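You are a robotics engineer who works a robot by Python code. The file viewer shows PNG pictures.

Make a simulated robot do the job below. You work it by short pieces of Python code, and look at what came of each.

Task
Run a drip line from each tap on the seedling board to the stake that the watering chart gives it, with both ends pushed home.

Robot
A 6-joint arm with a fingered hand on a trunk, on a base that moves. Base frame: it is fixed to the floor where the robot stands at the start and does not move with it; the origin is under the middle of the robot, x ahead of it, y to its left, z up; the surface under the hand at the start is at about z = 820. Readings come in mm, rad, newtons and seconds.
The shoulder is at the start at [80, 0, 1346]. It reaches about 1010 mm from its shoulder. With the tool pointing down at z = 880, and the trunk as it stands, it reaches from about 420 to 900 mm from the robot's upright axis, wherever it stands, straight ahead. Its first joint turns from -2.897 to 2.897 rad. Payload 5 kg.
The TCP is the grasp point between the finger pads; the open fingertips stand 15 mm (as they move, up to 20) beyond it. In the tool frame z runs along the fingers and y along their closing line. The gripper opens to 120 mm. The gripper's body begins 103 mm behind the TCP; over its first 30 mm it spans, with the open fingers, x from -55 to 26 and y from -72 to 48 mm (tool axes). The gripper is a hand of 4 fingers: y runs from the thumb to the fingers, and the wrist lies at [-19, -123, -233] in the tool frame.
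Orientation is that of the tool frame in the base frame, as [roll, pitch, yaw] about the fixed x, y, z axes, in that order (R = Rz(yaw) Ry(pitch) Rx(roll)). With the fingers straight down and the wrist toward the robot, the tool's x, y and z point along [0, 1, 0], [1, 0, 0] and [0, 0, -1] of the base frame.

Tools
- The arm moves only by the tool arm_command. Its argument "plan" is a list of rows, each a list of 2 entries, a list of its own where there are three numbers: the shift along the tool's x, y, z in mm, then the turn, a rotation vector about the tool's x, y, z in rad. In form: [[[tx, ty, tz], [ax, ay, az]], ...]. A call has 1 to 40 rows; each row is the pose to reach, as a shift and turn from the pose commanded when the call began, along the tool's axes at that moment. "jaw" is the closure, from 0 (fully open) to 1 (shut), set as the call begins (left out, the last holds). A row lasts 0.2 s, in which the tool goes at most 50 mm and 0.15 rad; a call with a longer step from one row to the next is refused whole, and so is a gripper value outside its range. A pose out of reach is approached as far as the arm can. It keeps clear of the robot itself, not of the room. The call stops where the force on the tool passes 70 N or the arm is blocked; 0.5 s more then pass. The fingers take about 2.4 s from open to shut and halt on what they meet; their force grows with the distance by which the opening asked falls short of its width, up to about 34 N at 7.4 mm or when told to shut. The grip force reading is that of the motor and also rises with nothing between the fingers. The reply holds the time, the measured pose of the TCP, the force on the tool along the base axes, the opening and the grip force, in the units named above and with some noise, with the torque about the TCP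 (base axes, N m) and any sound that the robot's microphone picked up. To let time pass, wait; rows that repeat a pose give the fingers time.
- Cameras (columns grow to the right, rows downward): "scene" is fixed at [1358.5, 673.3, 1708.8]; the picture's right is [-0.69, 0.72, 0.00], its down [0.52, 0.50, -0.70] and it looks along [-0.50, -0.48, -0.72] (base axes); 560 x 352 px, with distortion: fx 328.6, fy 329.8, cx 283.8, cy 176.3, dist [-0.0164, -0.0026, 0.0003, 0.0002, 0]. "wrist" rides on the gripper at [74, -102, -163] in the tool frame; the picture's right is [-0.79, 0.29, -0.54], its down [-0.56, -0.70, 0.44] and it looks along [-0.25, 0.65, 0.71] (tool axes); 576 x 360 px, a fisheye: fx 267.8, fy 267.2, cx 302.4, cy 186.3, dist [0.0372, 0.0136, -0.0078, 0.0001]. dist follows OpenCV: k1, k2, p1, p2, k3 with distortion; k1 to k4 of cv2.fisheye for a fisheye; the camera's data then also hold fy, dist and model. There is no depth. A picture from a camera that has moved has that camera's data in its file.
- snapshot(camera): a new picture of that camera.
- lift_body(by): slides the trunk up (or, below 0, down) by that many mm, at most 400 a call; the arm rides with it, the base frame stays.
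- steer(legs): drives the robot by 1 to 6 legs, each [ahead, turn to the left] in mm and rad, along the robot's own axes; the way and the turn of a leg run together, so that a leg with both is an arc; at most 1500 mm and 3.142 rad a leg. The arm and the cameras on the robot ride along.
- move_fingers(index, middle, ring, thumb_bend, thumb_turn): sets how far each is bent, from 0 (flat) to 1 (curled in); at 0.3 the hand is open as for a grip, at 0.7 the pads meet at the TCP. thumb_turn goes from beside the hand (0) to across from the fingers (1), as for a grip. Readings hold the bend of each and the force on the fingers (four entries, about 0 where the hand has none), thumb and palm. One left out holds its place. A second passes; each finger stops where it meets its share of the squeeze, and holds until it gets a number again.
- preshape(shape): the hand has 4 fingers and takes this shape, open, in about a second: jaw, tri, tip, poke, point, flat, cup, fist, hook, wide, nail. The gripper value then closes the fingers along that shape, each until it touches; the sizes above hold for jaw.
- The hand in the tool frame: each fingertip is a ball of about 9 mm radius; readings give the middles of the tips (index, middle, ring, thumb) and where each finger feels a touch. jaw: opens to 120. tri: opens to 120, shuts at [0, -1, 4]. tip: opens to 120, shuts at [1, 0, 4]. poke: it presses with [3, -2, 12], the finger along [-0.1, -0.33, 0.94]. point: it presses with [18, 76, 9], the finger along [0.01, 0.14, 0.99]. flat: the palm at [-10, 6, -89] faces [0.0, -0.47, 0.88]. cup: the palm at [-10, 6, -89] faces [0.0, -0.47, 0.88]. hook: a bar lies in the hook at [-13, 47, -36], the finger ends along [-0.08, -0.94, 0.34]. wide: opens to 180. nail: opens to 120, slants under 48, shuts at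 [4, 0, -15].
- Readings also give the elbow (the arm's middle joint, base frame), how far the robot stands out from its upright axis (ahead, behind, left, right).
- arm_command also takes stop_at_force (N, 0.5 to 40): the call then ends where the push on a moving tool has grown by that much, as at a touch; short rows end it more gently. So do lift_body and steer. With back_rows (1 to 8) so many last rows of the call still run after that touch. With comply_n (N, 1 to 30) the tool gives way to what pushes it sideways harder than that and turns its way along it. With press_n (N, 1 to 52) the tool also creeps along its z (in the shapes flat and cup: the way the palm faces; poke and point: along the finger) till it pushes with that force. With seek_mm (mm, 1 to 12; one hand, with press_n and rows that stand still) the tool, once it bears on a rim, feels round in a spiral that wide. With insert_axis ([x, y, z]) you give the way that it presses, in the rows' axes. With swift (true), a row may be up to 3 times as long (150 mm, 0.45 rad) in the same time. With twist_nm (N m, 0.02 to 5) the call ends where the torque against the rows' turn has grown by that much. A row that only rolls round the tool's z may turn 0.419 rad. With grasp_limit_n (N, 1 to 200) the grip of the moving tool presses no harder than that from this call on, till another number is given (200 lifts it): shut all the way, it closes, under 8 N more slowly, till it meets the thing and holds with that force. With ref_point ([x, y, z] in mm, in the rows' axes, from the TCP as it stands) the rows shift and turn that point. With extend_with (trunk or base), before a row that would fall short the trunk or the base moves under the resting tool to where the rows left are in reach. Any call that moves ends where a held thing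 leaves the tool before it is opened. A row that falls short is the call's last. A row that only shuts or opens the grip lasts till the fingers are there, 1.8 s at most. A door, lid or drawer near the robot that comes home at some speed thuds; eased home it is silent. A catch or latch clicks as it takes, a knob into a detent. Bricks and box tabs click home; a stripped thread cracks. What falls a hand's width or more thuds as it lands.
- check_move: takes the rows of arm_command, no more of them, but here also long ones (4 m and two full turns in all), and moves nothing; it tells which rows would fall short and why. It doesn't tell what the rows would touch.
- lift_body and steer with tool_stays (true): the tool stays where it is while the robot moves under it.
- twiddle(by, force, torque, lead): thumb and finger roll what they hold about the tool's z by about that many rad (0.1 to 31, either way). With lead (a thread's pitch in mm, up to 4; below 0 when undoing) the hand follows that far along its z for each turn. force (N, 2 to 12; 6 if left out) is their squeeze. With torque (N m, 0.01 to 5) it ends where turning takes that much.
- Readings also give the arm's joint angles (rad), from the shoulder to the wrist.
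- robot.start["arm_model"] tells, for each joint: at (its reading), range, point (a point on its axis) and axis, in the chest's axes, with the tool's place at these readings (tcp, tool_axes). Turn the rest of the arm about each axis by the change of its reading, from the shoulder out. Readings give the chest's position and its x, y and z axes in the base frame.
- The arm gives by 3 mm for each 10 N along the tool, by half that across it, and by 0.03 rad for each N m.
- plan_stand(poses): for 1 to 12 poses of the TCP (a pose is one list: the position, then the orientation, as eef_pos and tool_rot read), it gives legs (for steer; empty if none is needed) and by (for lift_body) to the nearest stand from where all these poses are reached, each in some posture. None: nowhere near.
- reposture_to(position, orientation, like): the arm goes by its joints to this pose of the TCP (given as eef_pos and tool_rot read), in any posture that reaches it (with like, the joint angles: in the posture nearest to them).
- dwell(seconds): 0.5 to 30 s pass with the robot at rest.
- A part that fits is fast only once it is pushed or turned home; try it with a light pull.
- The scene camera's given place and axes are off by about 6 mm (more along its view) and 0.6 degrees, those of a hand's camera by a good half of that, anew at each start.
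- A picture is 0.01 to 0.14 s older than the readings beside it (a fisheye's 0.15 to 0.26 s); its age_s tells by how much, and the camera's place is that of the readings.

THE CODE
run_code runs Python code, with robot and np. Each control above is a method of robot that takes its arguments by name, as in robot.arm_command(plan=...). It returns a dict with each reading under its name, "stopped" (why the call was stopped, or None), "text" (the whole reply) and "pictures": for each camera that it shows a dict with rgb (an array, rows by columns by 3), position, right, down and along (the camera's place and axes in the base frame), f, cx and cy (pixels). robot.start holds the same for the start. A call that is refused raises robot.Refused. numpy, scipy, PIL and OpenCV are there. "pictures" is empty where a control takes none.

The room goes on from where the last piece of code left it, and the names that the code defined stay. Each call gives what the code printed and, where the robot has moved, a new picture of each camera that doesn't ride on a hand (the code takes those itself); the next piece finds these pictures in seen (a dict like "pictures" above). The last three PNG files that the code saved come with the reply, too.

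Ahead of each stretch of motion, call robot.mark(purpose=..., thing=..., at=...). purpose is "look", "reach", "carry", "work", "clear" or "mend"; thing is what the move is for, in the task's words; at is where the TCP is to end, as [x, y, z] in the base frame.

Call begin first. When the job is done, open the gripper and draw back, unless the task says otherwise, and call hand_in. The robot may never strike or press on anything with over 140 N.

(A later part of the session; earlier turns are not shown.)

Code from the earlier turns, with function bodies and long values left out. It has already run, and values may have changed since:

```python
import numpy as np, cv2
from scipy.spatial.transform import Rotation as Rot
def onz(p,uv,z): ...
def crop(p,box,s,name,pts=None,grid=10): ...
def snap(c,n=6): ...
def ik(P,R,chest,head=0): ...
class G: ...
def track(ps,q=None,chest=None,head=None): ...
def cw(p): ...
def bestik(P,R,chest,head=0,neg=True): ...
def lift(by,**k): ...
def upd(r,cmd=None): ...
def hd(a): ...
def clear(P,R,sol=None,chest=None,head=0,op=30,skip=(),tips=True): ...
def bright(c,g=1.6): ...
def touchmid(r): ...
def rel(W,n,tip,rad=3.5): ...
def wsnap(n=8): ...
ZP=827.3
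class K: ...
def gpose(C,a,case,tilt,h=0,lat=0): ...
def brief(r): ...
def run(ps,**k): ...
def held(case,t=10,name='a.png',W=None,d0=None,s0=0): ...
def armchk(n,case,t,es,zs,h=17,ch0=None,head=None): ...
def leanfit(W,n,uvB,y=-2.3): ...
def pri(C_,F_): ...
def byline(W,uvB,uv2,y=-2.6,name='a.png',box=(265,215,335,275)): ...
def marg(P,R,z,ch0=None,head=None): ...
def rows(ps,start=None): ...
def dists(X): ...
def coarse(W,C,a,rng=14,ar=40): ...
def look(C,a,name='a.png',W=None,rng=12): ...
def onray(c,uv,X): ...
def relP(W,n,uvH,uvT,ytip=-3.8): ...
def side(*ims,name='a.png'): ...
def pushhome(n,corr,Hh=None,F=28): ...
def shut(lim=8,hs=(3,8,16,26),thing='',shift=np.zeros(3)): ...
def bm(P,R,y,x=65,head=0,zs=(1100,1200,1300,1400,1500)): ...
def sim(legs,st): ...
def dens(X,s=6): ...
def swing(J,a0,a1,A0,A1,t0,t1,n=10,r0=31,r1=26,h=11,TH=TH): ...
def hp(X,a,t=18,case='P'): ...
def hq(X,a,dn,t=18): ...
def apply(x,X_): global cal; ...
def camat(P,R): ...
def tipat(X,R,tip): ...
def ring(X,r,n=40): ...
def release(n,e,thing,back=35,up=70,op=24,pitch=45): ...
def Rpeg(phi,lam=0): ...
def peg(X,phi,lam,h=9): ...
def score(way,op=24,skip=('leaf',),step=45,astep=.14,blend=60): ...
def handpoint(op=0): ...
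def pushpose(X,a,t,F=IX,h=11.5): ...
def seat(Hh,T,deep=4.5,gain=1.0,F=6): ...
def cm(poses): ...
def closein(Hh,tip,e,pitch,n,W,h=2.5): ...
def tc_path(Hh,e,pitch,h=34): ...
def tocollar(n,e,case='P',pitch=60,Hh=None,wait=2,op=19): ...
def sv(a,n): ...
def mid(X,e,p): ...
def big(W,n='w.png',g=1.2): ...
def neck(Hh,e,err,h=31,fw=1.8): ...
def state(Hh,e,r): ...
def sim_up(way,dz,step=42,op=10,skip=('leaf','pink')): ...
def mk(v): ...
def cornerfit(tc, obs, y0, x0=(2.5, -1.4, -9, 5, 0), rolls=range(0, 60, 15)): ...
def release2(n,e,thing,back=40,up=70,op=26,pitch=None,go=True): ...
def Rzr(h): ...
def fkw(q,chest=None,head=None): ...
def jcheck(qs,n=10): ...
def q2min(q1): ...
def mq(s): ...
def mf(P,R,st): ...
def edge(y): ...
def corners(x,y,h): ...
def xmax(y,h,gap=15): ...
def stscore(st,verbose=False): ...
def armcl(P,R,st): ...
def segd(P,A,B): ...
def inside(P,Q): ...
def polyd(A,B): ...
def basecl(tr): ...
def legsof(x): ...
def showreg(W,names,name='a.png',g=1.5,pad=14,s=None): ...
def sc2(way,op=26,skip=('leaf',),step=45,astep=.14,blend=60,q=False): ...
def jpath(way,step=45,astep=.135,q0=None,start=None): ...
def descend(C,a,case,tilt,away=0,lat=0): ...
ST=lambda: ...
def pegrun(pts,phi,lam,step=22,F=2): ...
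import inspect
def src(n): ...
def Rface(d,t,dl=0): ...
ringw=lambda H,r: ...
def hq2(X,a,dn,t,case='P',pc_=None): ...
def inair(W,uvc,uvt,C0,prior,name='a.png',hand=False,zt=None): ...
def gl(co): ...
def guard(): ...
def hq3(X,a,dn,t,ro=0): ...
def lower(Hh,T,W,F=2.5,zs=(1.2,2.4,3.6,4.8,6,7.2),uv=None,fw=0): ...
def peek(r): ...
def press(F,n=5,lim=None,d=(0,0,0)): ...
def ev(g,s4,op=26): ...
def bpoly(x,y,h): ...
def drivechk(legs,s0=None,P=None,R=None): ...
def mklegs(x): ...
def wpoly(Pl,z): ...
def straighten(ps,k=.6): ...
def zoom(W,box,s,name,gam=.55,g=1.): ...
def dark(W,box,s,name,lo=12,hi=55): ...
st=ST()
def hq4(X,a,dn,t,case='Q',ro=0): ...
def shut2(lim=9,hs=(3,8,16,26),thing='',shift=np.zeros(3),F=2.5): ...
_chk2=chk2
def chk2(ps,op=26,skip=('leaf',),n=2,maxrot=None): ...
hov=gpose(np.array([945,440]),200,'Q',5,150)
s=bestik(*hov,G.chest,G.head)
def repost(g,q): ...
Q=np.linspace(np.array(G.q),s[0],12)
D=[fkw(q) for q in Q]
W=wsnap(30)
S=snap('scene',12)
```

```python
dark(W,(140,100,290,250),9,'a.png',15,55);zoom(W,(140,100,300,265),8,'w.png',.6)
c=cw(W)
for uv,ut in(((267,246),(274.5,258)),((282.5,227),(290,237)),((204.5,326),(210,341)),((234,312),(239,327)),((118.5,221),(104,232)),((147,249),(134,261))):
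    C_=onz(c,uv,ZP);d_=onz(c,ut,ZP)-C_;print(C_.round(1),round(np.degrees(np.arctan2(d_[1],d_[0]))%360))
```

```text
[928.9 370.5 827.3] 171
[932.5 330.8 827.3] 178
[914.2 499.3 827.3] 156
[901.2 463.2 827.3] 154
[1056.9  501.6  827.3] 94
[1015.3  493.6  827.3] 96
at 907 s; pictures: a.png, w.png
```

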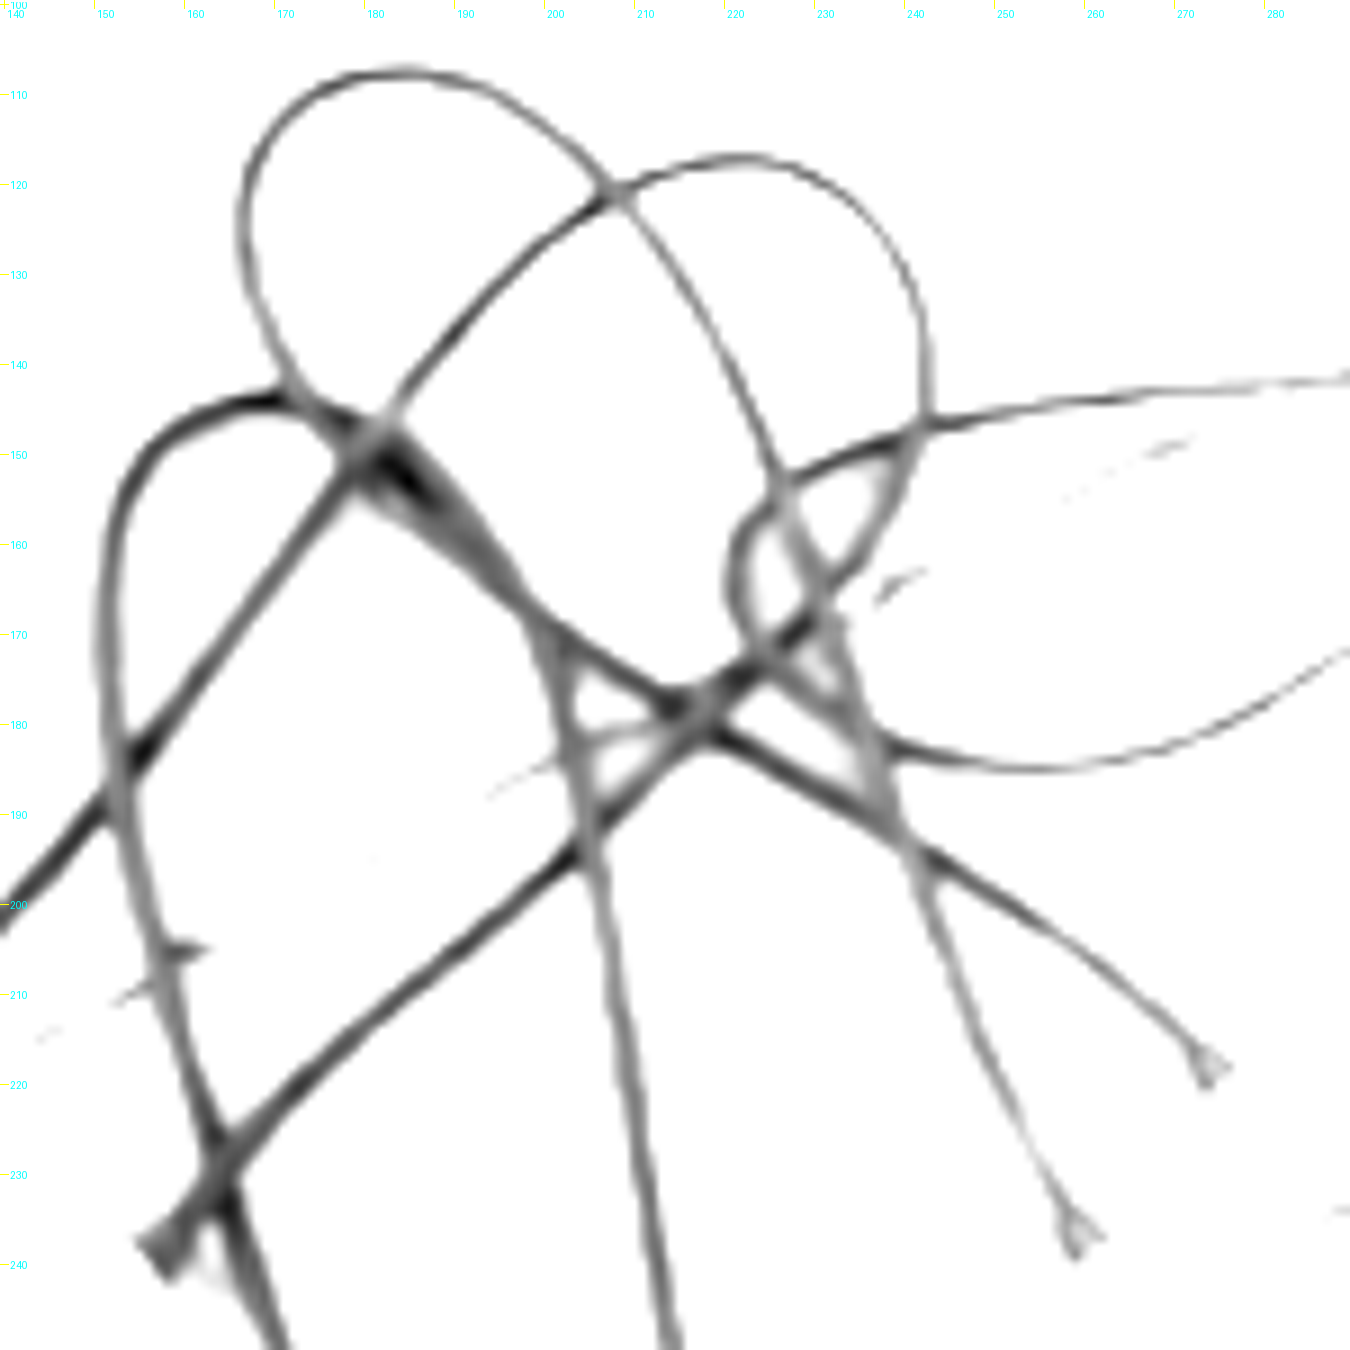

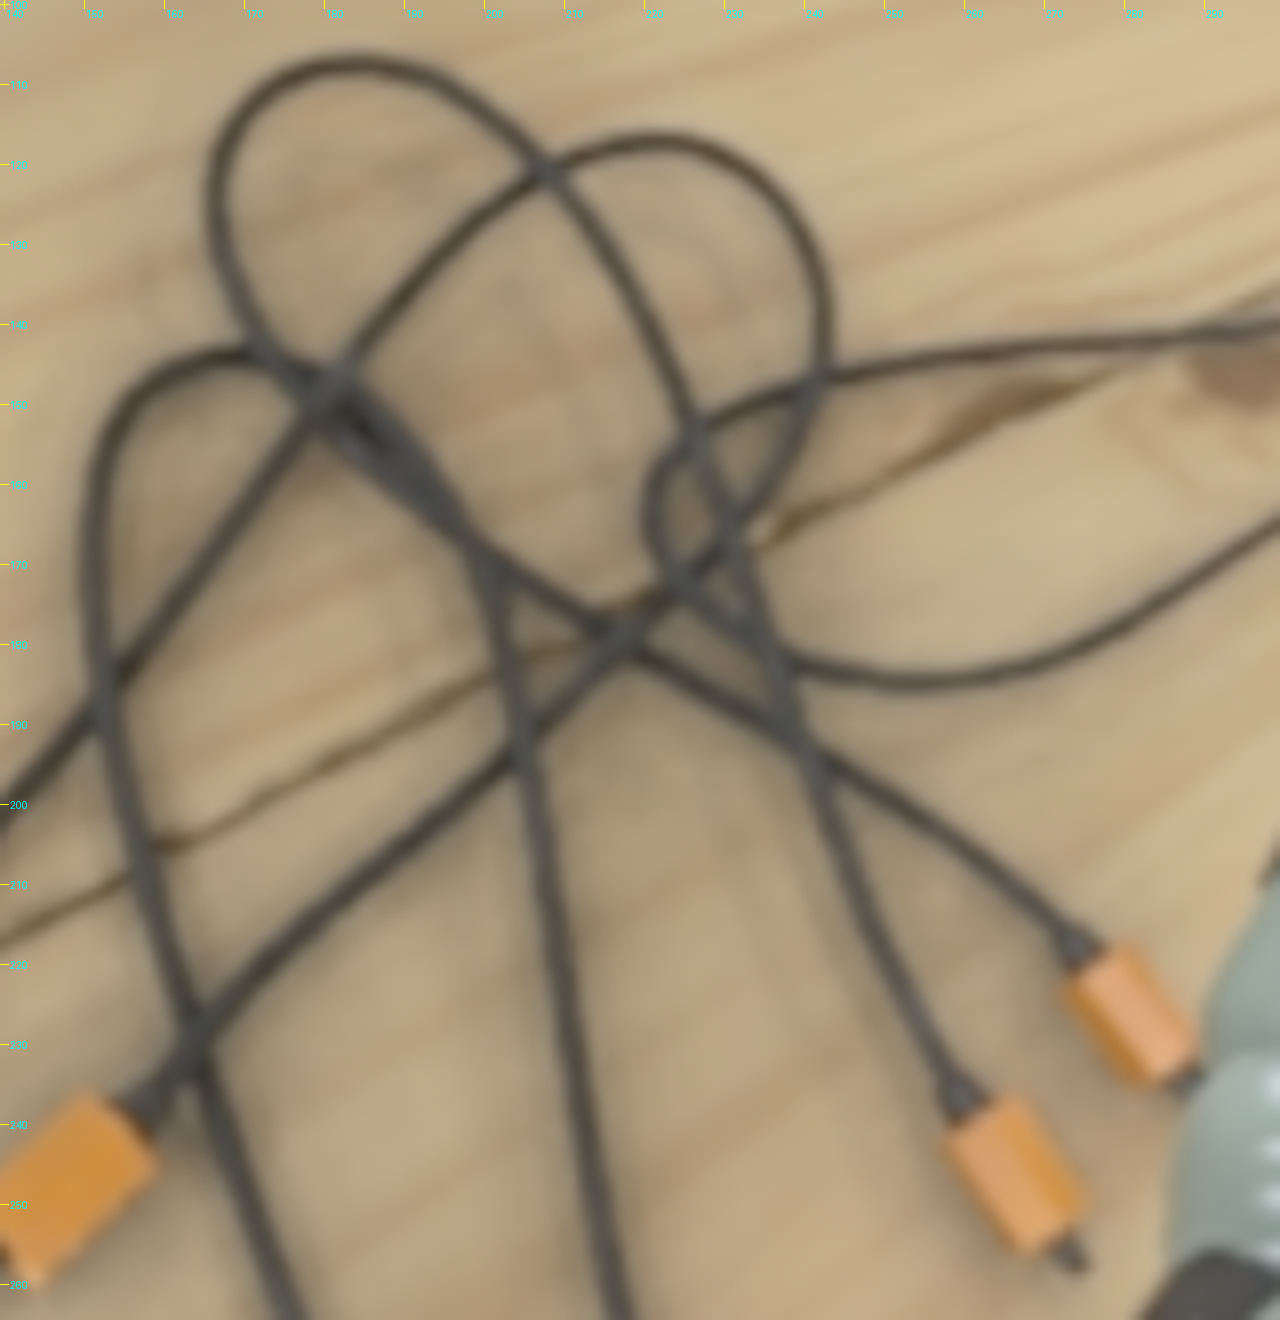

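```python
C=np.array([928.9,370.5,ZP]);a=171
def seq(way,z=None,op=26):
    ch=G.chest.copy() if z is None else np.r_[G.chest[:2],z];o=[]
    for w_ in way:
        s=bestik(*w_,ch,G.head)
        if s is None: o.append(None);continue
        cl=[x for x in clear(*w_,s,ch,G.head,op) if not(x[1]=='table' and x[2]=='hand')][0]
        o.append((round(float(mq(s)),2),round(float(s[0][5]),1),round(float(s[0][6]),1),int(cl[0])))
    return o
liftw=[hq4((950,380,895),180,-12,4),hq4((1010,390,980),205,-30,4),hq4((1080,400,1060),240,-50,4),hq4((1130,410,1150),268,-65,4),hq4((1120,430,1230),275,-75,4)]
swing=[hq4((900,620,1240),275,-75,4),hq4((620,620,1240),250,-75,4),hq4((520,420,1210),232,-75,4)]
lay=[hq4((560,380,1060),228,-72,4),hq4((490,440,970),190,-45,4),hq4((425,500,880),152,-15,4),hq4((405,520,826),140,0,4)]
for z in(1300,1373):
    print(z,'pick',seq([gpose(C,a,'Q',t) for t in(0,5,10)],z));print(' lift',seq(liftw,z));print(' swing',seq(swing,z));print(' lay',seq(lay,z))
    print(' edge',[(y,[ev(hq4((edge(y)-20,y,826),a_,0,4),(st[0],st[1],st[2],z))[0] for a_ in(125,140,155)]) for y in(520,390,260,130)])
```

```text
1300 pick [(0.34, -1.2, 1.1, 47), None, None]
 lift [None, None, (0.09, -1.0, -0.0, 208), (0.67, -0.8, -0.8, 181), (0.94, -0.9, -1.1, 184)]
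 swing [(0.28, -1.5, -1.3, 207), (-0.27, -1.9, -1.6, 192), (0.08, -1.5, -1.3, 187)]
 lay [(0.4, -1.2, -1.0, 70), (0.3, -1.7, -0.4, 64), (0.09, -1.9, 0.3, 87), (0.25, -1.8, 0.7, 113)]
 edge [(520, [0.1, 0.25, 0.33]), (390, [0.23, 0.35, 0.43]), (260, [0.43, 0.43, 0.39]), (130, [-1, -1, 0.27])]
1373 pick [None, None, None]
 lift [None, None, None, (0.6, -0.7, -0.7, 197), (0.92, -0.8, -1.0, 199)]
 swing [(0.3, -1.3, -1.2, 207), (-0.24, -1.6, -1.3, 192), (0.13, -1.3, -1.2, 187)]
 lay [(0.51, -1.0, -0.8, 70), (0.42, -1.6, -0.2, 64), (0.26, -1.8, 0.5, 87), (0.34, -1.6, 0.8, 113)]
 edge [(520, [0.28, 0.34, 0.28]), (390, [0.39, 0.48, 0.43]), (260, [0.47, 0.43, 0.39]), (130, [-1, -1, -1])]
at 907 s; pictures: none, as the robot has not moved
```

```python
liftw=[hq4((935,385,890),182,-10,0),hq4((985,405,975),212,-28,0),hq4((1065,410,1060),248,-50,0),hq4((1130,415,1150),270,-65,0),hq4((1110,440,1225),272,-75,0)]
swing=[hq4((900,590,1235),245,-75,0),hq4((700,615,1235),212,-72,0),hq4((540,560,1225),200,-70,0),hq4((500,420,1200),215,-70,0)]
lay=[hq4((530,330,1060),222,-68,0),hq4((480,350,970),190,-45,0),hq4((420,380,880),152,-15,0),hq4((398,390,826),140,0,0)]
for z in(1230,1270):
    print(z,'pick',seq([gpose(C,a,'Q',t,h,l) for t in(0,5) for h,l in((-4,-18),(28,-10))],z));print(' lift',seq(liftw,z));print(' swing',seq(swing,z));print(' lay',seq(lay,z))
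    print(' edge',[(y,[ev(hq4((edge(y)-20,y,826),a_,0,0),(st[0],st[1],st[2],z))[0] for a_ in(125,140,155)]) for y in(520,390,260,130)])
```

```text
1230 pick [(0.55, -1.5, 1.0, 70), (0.51, -1.5, 1.0, 57), (0.49, -1.5, 1.0, 72), (0.5, -1.5, 1.0, 61)]
 lift [(0.47, -1.5, 0.7, 63), (0.52, -1.5, 0.2, 116), (0.67, -1.2, -0.5, 156), (0.7, -1.0, -0.9, 167), (0.94, -1.0, -1.1, 182)]
 swing [(0.39, -1.6, -1.1, 204), (0.18, -1.8, -1.2, 157), (0.16, -1.8, -1.4, 182), (0.2, -1.8, -1.3, 134)]
 lay [(0.46, -1.4, -1.0, 92), (0.27, -1.7, -0.5, 61), (0.1, -1.9, 0.3, 94), (0.22, -1.8, 0.6, 123)]
 edge [(520, [-0.02, 0.09, 0.18]), (390, [0.12, 0.22, 0.3]), (260, [0.32, 0.41, 0.37]), (130, [0.12, 0.39, 0.35])]
1270 pick [(0.54, -1.4, 1.1, 65), (0.59, -1.4, 1.0, 55), (0.36, -1.4, 1.1, 66), (0.43, -1.4, 1.0, 59)]
 lift [(0.55, -1.5, 0.8, 64), (0.56, -1.4, 0.2, 122), (0.65, -1.2, -0.4, 161), (0.71, -0.9, -0.9, 173), (0.96, -1.0, -1.0, 187)]
 swing [(0.42, -1.6, -1.0, 204), (0.18, -1.8, -1.1, 157), (0.16, -1.8, -1.3, 192), (0.22, -1.7, -1.2, 167)]
 lay [(0.49, -1.3, -1.0, 98), (0.34, -1.7, -0.4, 61), (0.18, -1.8, 0.3, 94), (0.32, -1.7, 0.7, 123)]
 edge [(520, [0.08, 0.21, 0.25]), (390, [0.2, 0.32, 0.4]), (260, [0.4, 0.42, 0.37]), (130, [-1, 0.32, 0.35])]
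at 907 s; pictures: none, as the robot has not moved
```

```python
hov=gpose(C,a,'Q',0,28+98,lat=-10)
robot.mark(purpose='mend',thing="dropped drip line behind the chart",at=gpose(C,a,'Q',0)[0].round().tolist())
ps=chk2(jpath([hov],astep=.1),26);assert ps
run(ps,jaw=1-26/120);lift(-98)
W=wsnap(12);K.W=W;big(W,'w.png',1.1);C,a=look(C,a,W=W,rng=8);a%=360
```

```text
turn 0.51 net 0.51 way 64 q7 0.52..1.04
rows 8 marg 0.56 maxdq 0.09 [(85.5, 'chart', 'arm', 7), (99.0, 'table', 'hand', 0)] ok
t 908.9 P [925.6, 378.8, 941.7] F [-0.4, 0.5, 0.2] w 25.8 ff 0.0 0.0 [] 
t 910.7 P [925.7, 378.3, 845.8] F [0.4, -0.3, 0.0] w 25.8 ff 0.0 0.1 [] 
[314.0, 935.1, 1276.4]
cost 0.056 [933.01 368.9  827.34] heading 175.1 slope 0.01
at 911 s; pictures: scene, w.png, a.png
```

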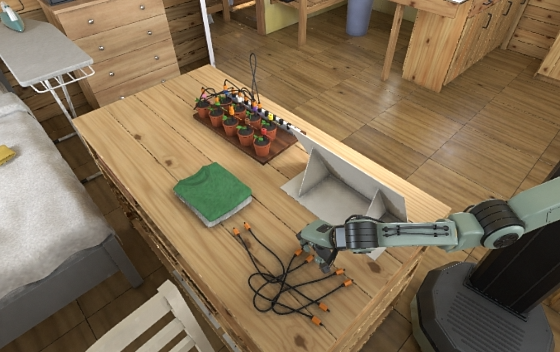

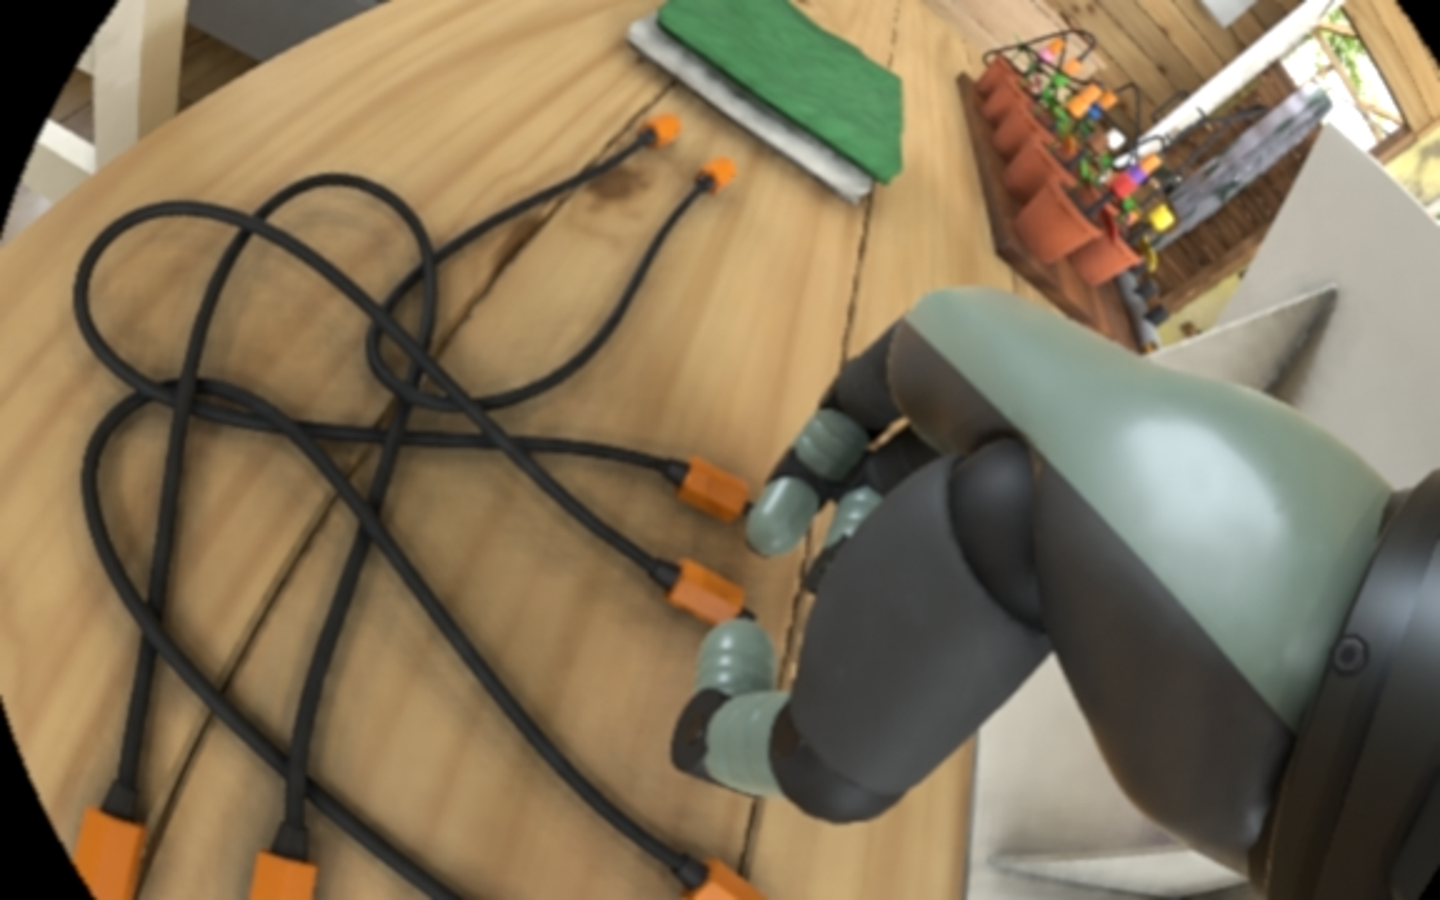

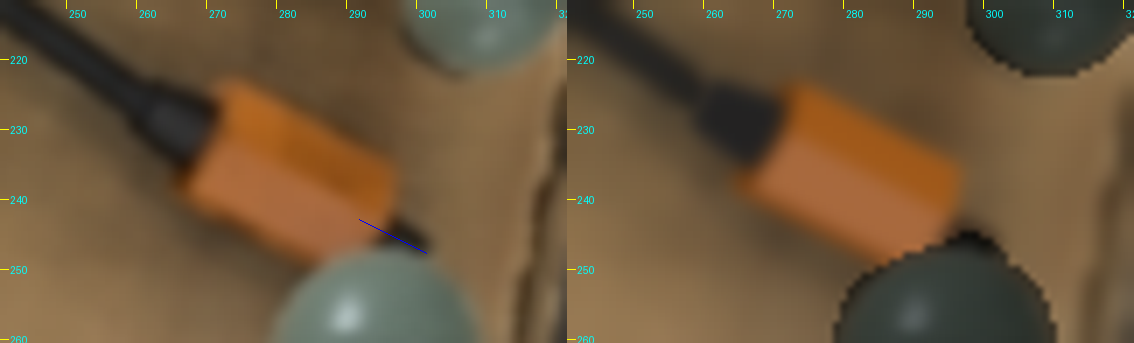

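```python
dz=descend(C,a-3,'Q',0,away=-1)
```

```text
t 913.6 P [931.2, 386.7, 814.2] F [0.1, 0.5, 0.9] w 26.2 ff 0.7 0.0 ['touch: [[7.8, 16.8, -6.4], -, -, -]'] stopped in row 10: the force on the tool changed by as much as was ask
touch [array([936.6, 369. , 820.6]), None, None, None] dz -1.6
at 914 s; pictures: scene, w.png
```

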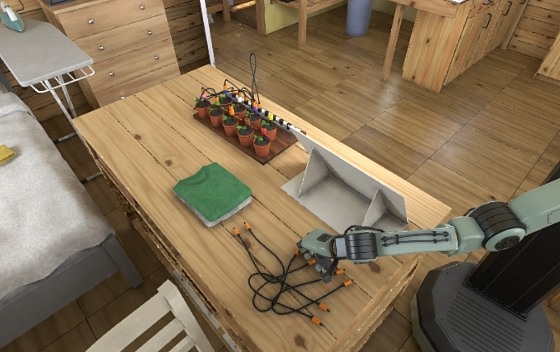

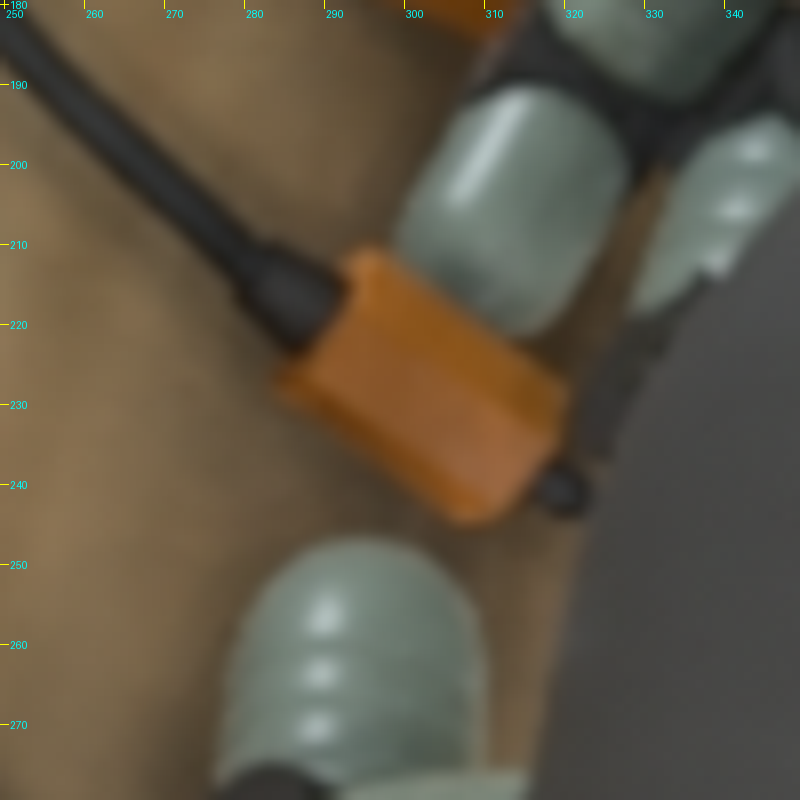

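```python
r=shut2(9,(3,9,18,28),"drip line to the front of the table",shift=3*hd(a+90),F=3)
W=wsnap(8);K.W=W;crop(bright(W,1.4),(255,195,345,275),10,'w.png');print(r['fingertips'])
```

```text
t 915.1 P [929.9, 383.0, 812.6] F [-0.8, -0.7, 0.6] w 11.4 ff 6.3 4.8 ['mean force: [-0.41, -0.18, 0.68]', 'touch: [[6.6, 8.6, -14.1], -, -, [2.9, -8.0, -16.7]]'] 
t 916.3 P [929.9, 384.2, 841.1] F [-0.5, -0.2, -0.3] w 9.2 ff 6.7 6.7 ['touch: [[5.0, 5.8, -16.4], -, -, [2.4, -8.3, -16.1]]'] 
[[4.7, 11.5, -15.2], [-11.4, -3.2, -69.6], [-33.4, -5.0, -76.8], [2.6, -15.7, -17.4]]
at 917 s; pictures: scene, w.png
```

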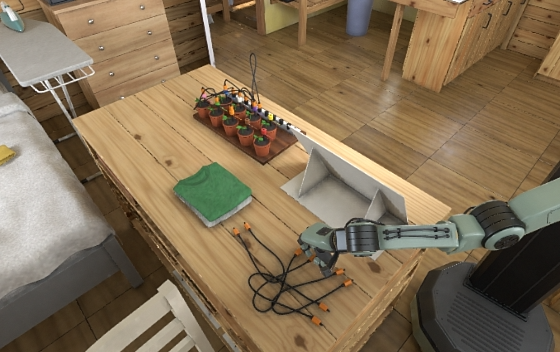

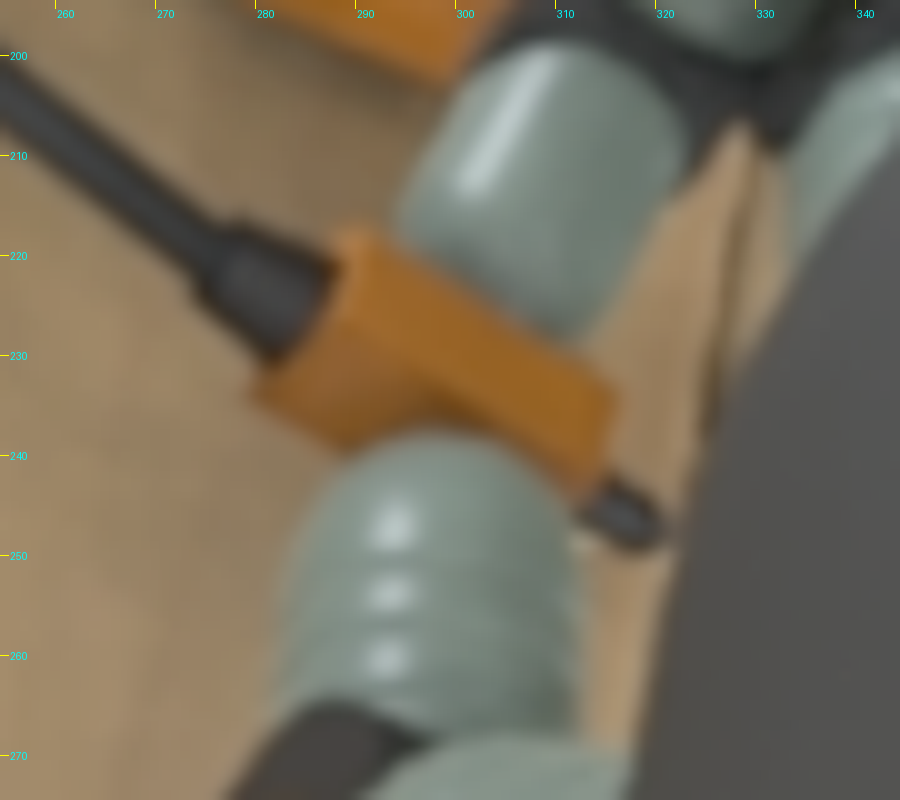

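```python
liftw=[hq4((940,388,900),182,-10,0),hq4((990,400,980),212,-28,0),hq4((1070,405,1060),248,-50,0),hq4((1140,410,1135),270,-62,0)]
ps=chk2(jpath(liftw,step=24,astep=.11),10);assert ps
r=run(ps,jaw=1.0,grasp_limit_n=10);print(r.get('touch'))
W=wsnap(8);big(W,'w.png',1.2);S=snap('scene',12);crop(S,(195,190,365,352),7,'s.png')
```

```text
turn 2.05 net 1.95 way 375 q7 -0.84..0.99
rows 22 marg 0.49 maxdq 0.10 [(53.9, 'table', 'hand', 0), (59.7, 'chart', 'arm', 0)] ok
t 921.5 P [1141.1, 397.4, 1134.0] F [0.3, -0.8, 0.0] w 8.6 ff 8.6 8.5 ['touch: [[5.7, 5.8, -15.8], -, -, [3.5, -8.6, -16.8]]'] 
[[5.7, 5.8, -15.8], None, None, [3.5, -8.6, -16.8]]
at 923 s; pictures: scene, w.png, s.png
```

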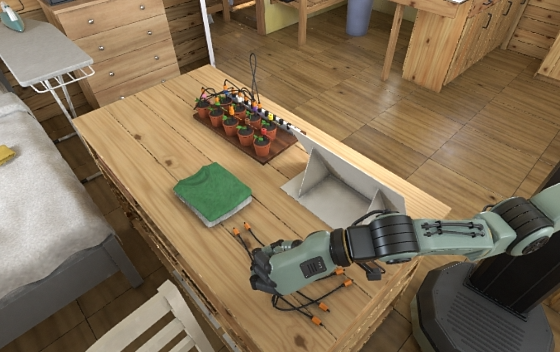

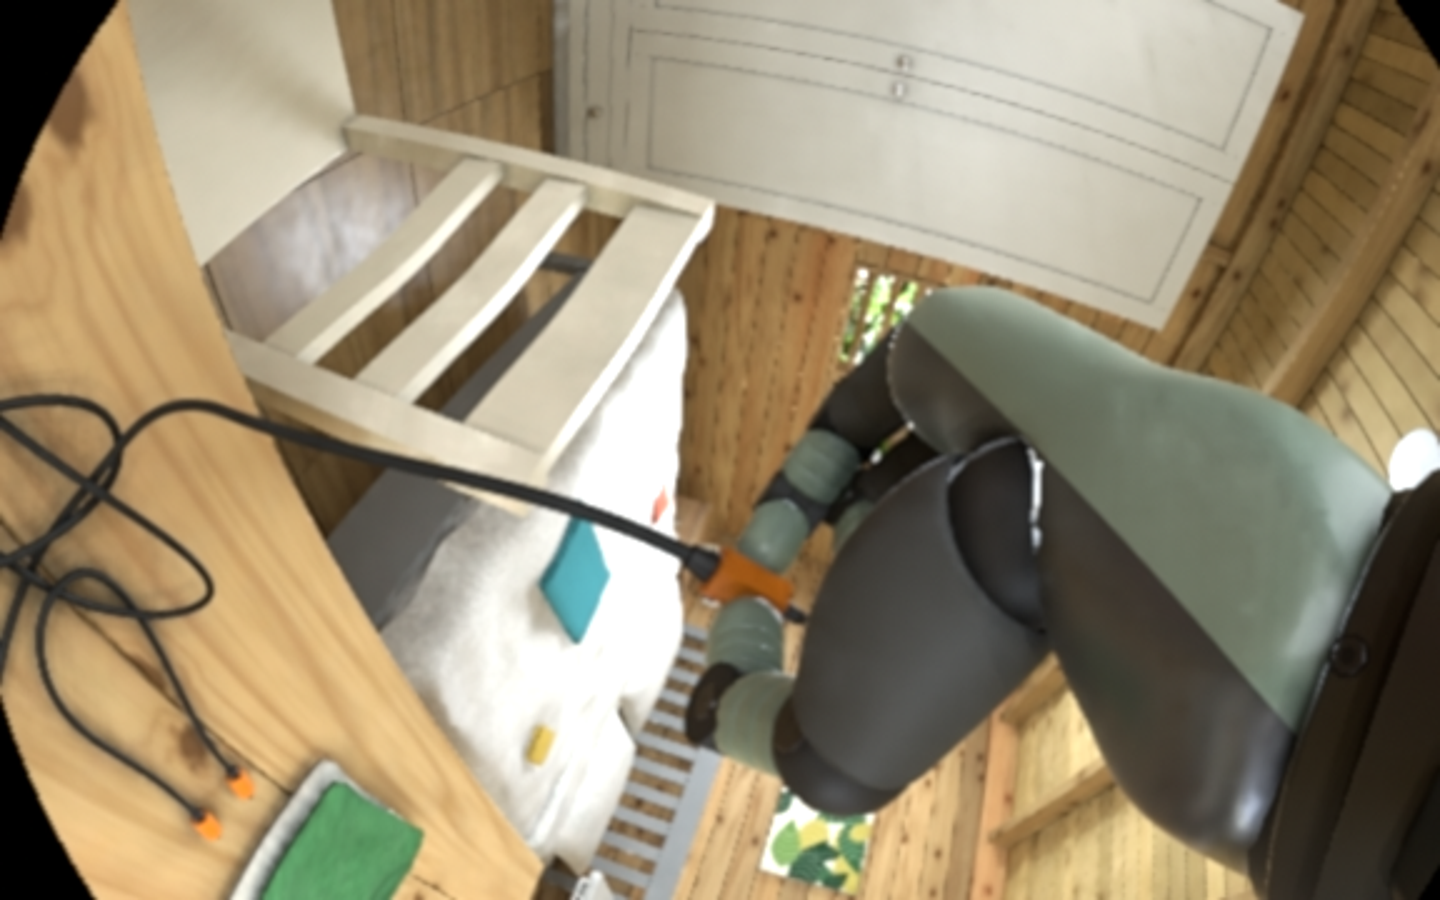

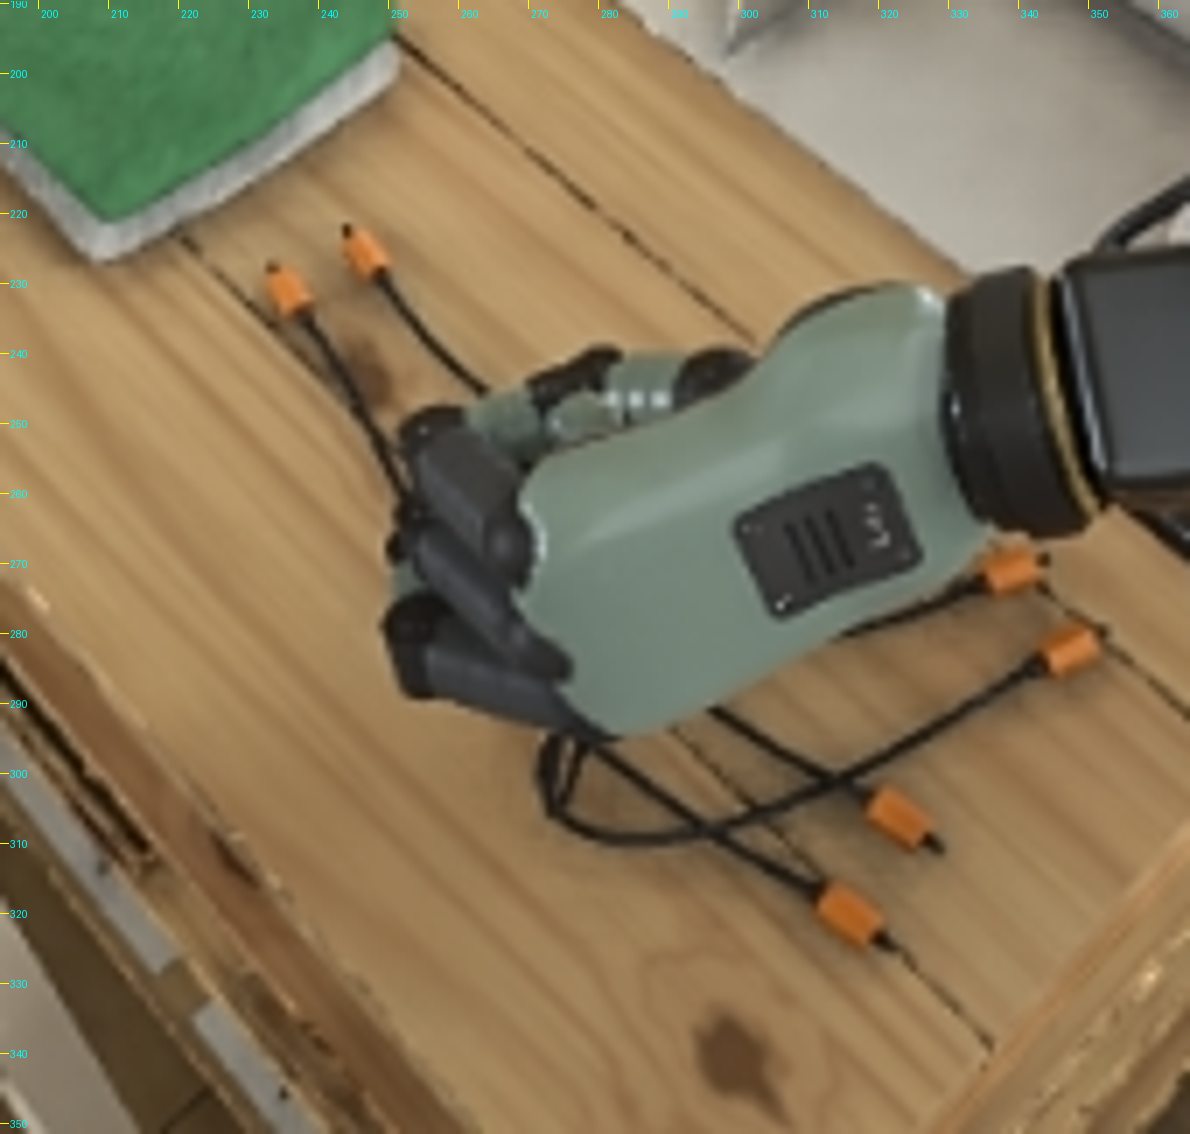

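```python
liftw=[hq4((1195,420,1175),283,-68,0),hq4((1215,435,1240),288,-76,0)]
print(seq(liftw))
ps=chk2(jpath(liftw,step=14,astep=.08),10);assert ps
r=run(ps);print(r.get('touch'))
W=wsnap(8);big(W,'w.png',1.2);S=snap('scene',12);crop(S,(185,190,365,352),7,'s.png')
```

```text
[(0.42, -0.7, -1.1, 188), (0.45, -0.6, -1.3, 205)]
turn 0.42 net 0.40 way 146 q7 -1.26..-0.86
rows 13 marg 0.42 maxdq 0.05 [(99.0, 'table', 'hand', 0), (175.2, 'chart', 'arm', 0)] ok
t 926.9 P [1222.1, 423.9, 1241.8] F [-0.6, -0.1, -1.1] w 8.2 ff 8.4 8.6 ['touch: [[4.5, 6.0, -15.5], -, -, [3.2, -7.7, -16.2]]'] 
[[4.5, 6.0, -15.5], None, None, [3.2, -7.7, -16.2]]
at 927 s; pictures: scene, w.png, s.png
```

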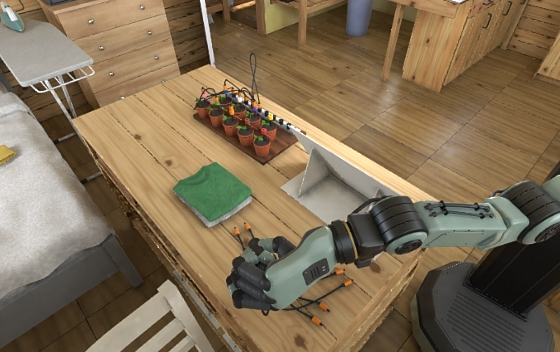

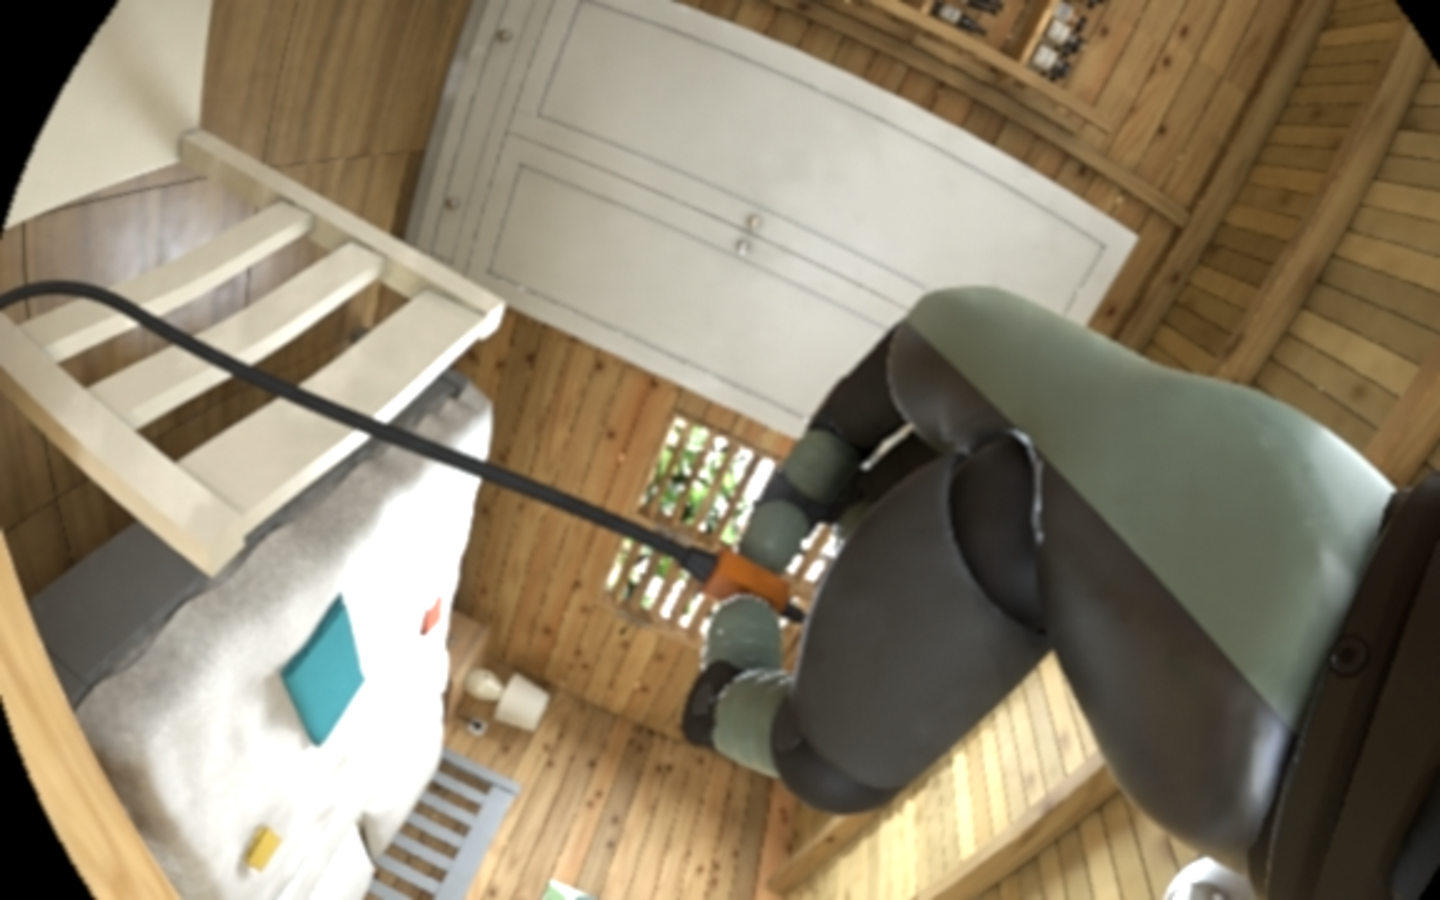

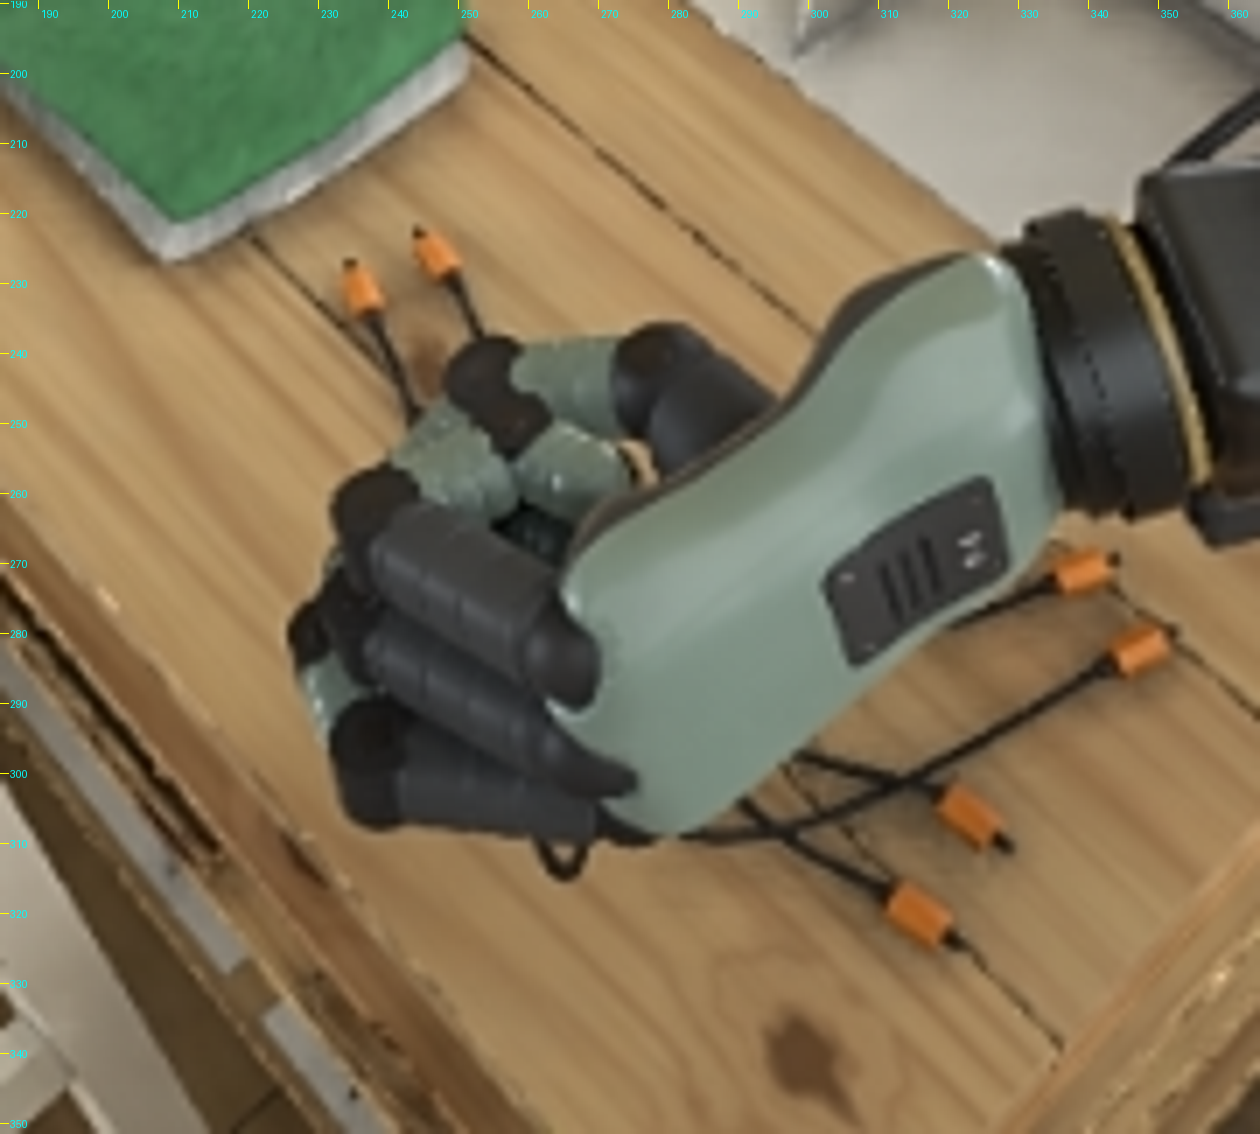

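```python
liftw=[hq4((1200,440,1295),286,-78,0),hq4((1080,470,1315),272,-78,0)]
print(seq(liftw))
ps=chk2(jpath(liftw,step=20,astep=.08),10);assert ps
r=run(ps);print(r.get('touch'))
W=wsnap(8);big(W,'w.png',1.2);S=snap('scene',12);crop(S,(205,160,405,352),6,'s.png')
```

```text
[(0.56, -0.7, -1.3, 213), (0.84, -1.2, -1.2, 207)]
turn 0.30 net 0.28 way 193 q7 -1.26..-1.17
rows 12 marg 0.46 maxdq 0.09 [(99.0, 'table', 'hand', 0), (206.3, 'chart', 'arm', 8)] ok
t 930.0 P [1081.0, 456.9, 1316.8] F [0.1, -0.3, -0.4] w 8.1 ff 8.5 8.5 ['touch: [[4.5, 6.0, -15.2], -, -, [4.6, -8.0, -15.8]]'] 
[[4.5, 6.0, -15.2], None, None, [4.6, -8.0, -15.8]]
at 931 s; pictures: scene, w.png, s.png
```

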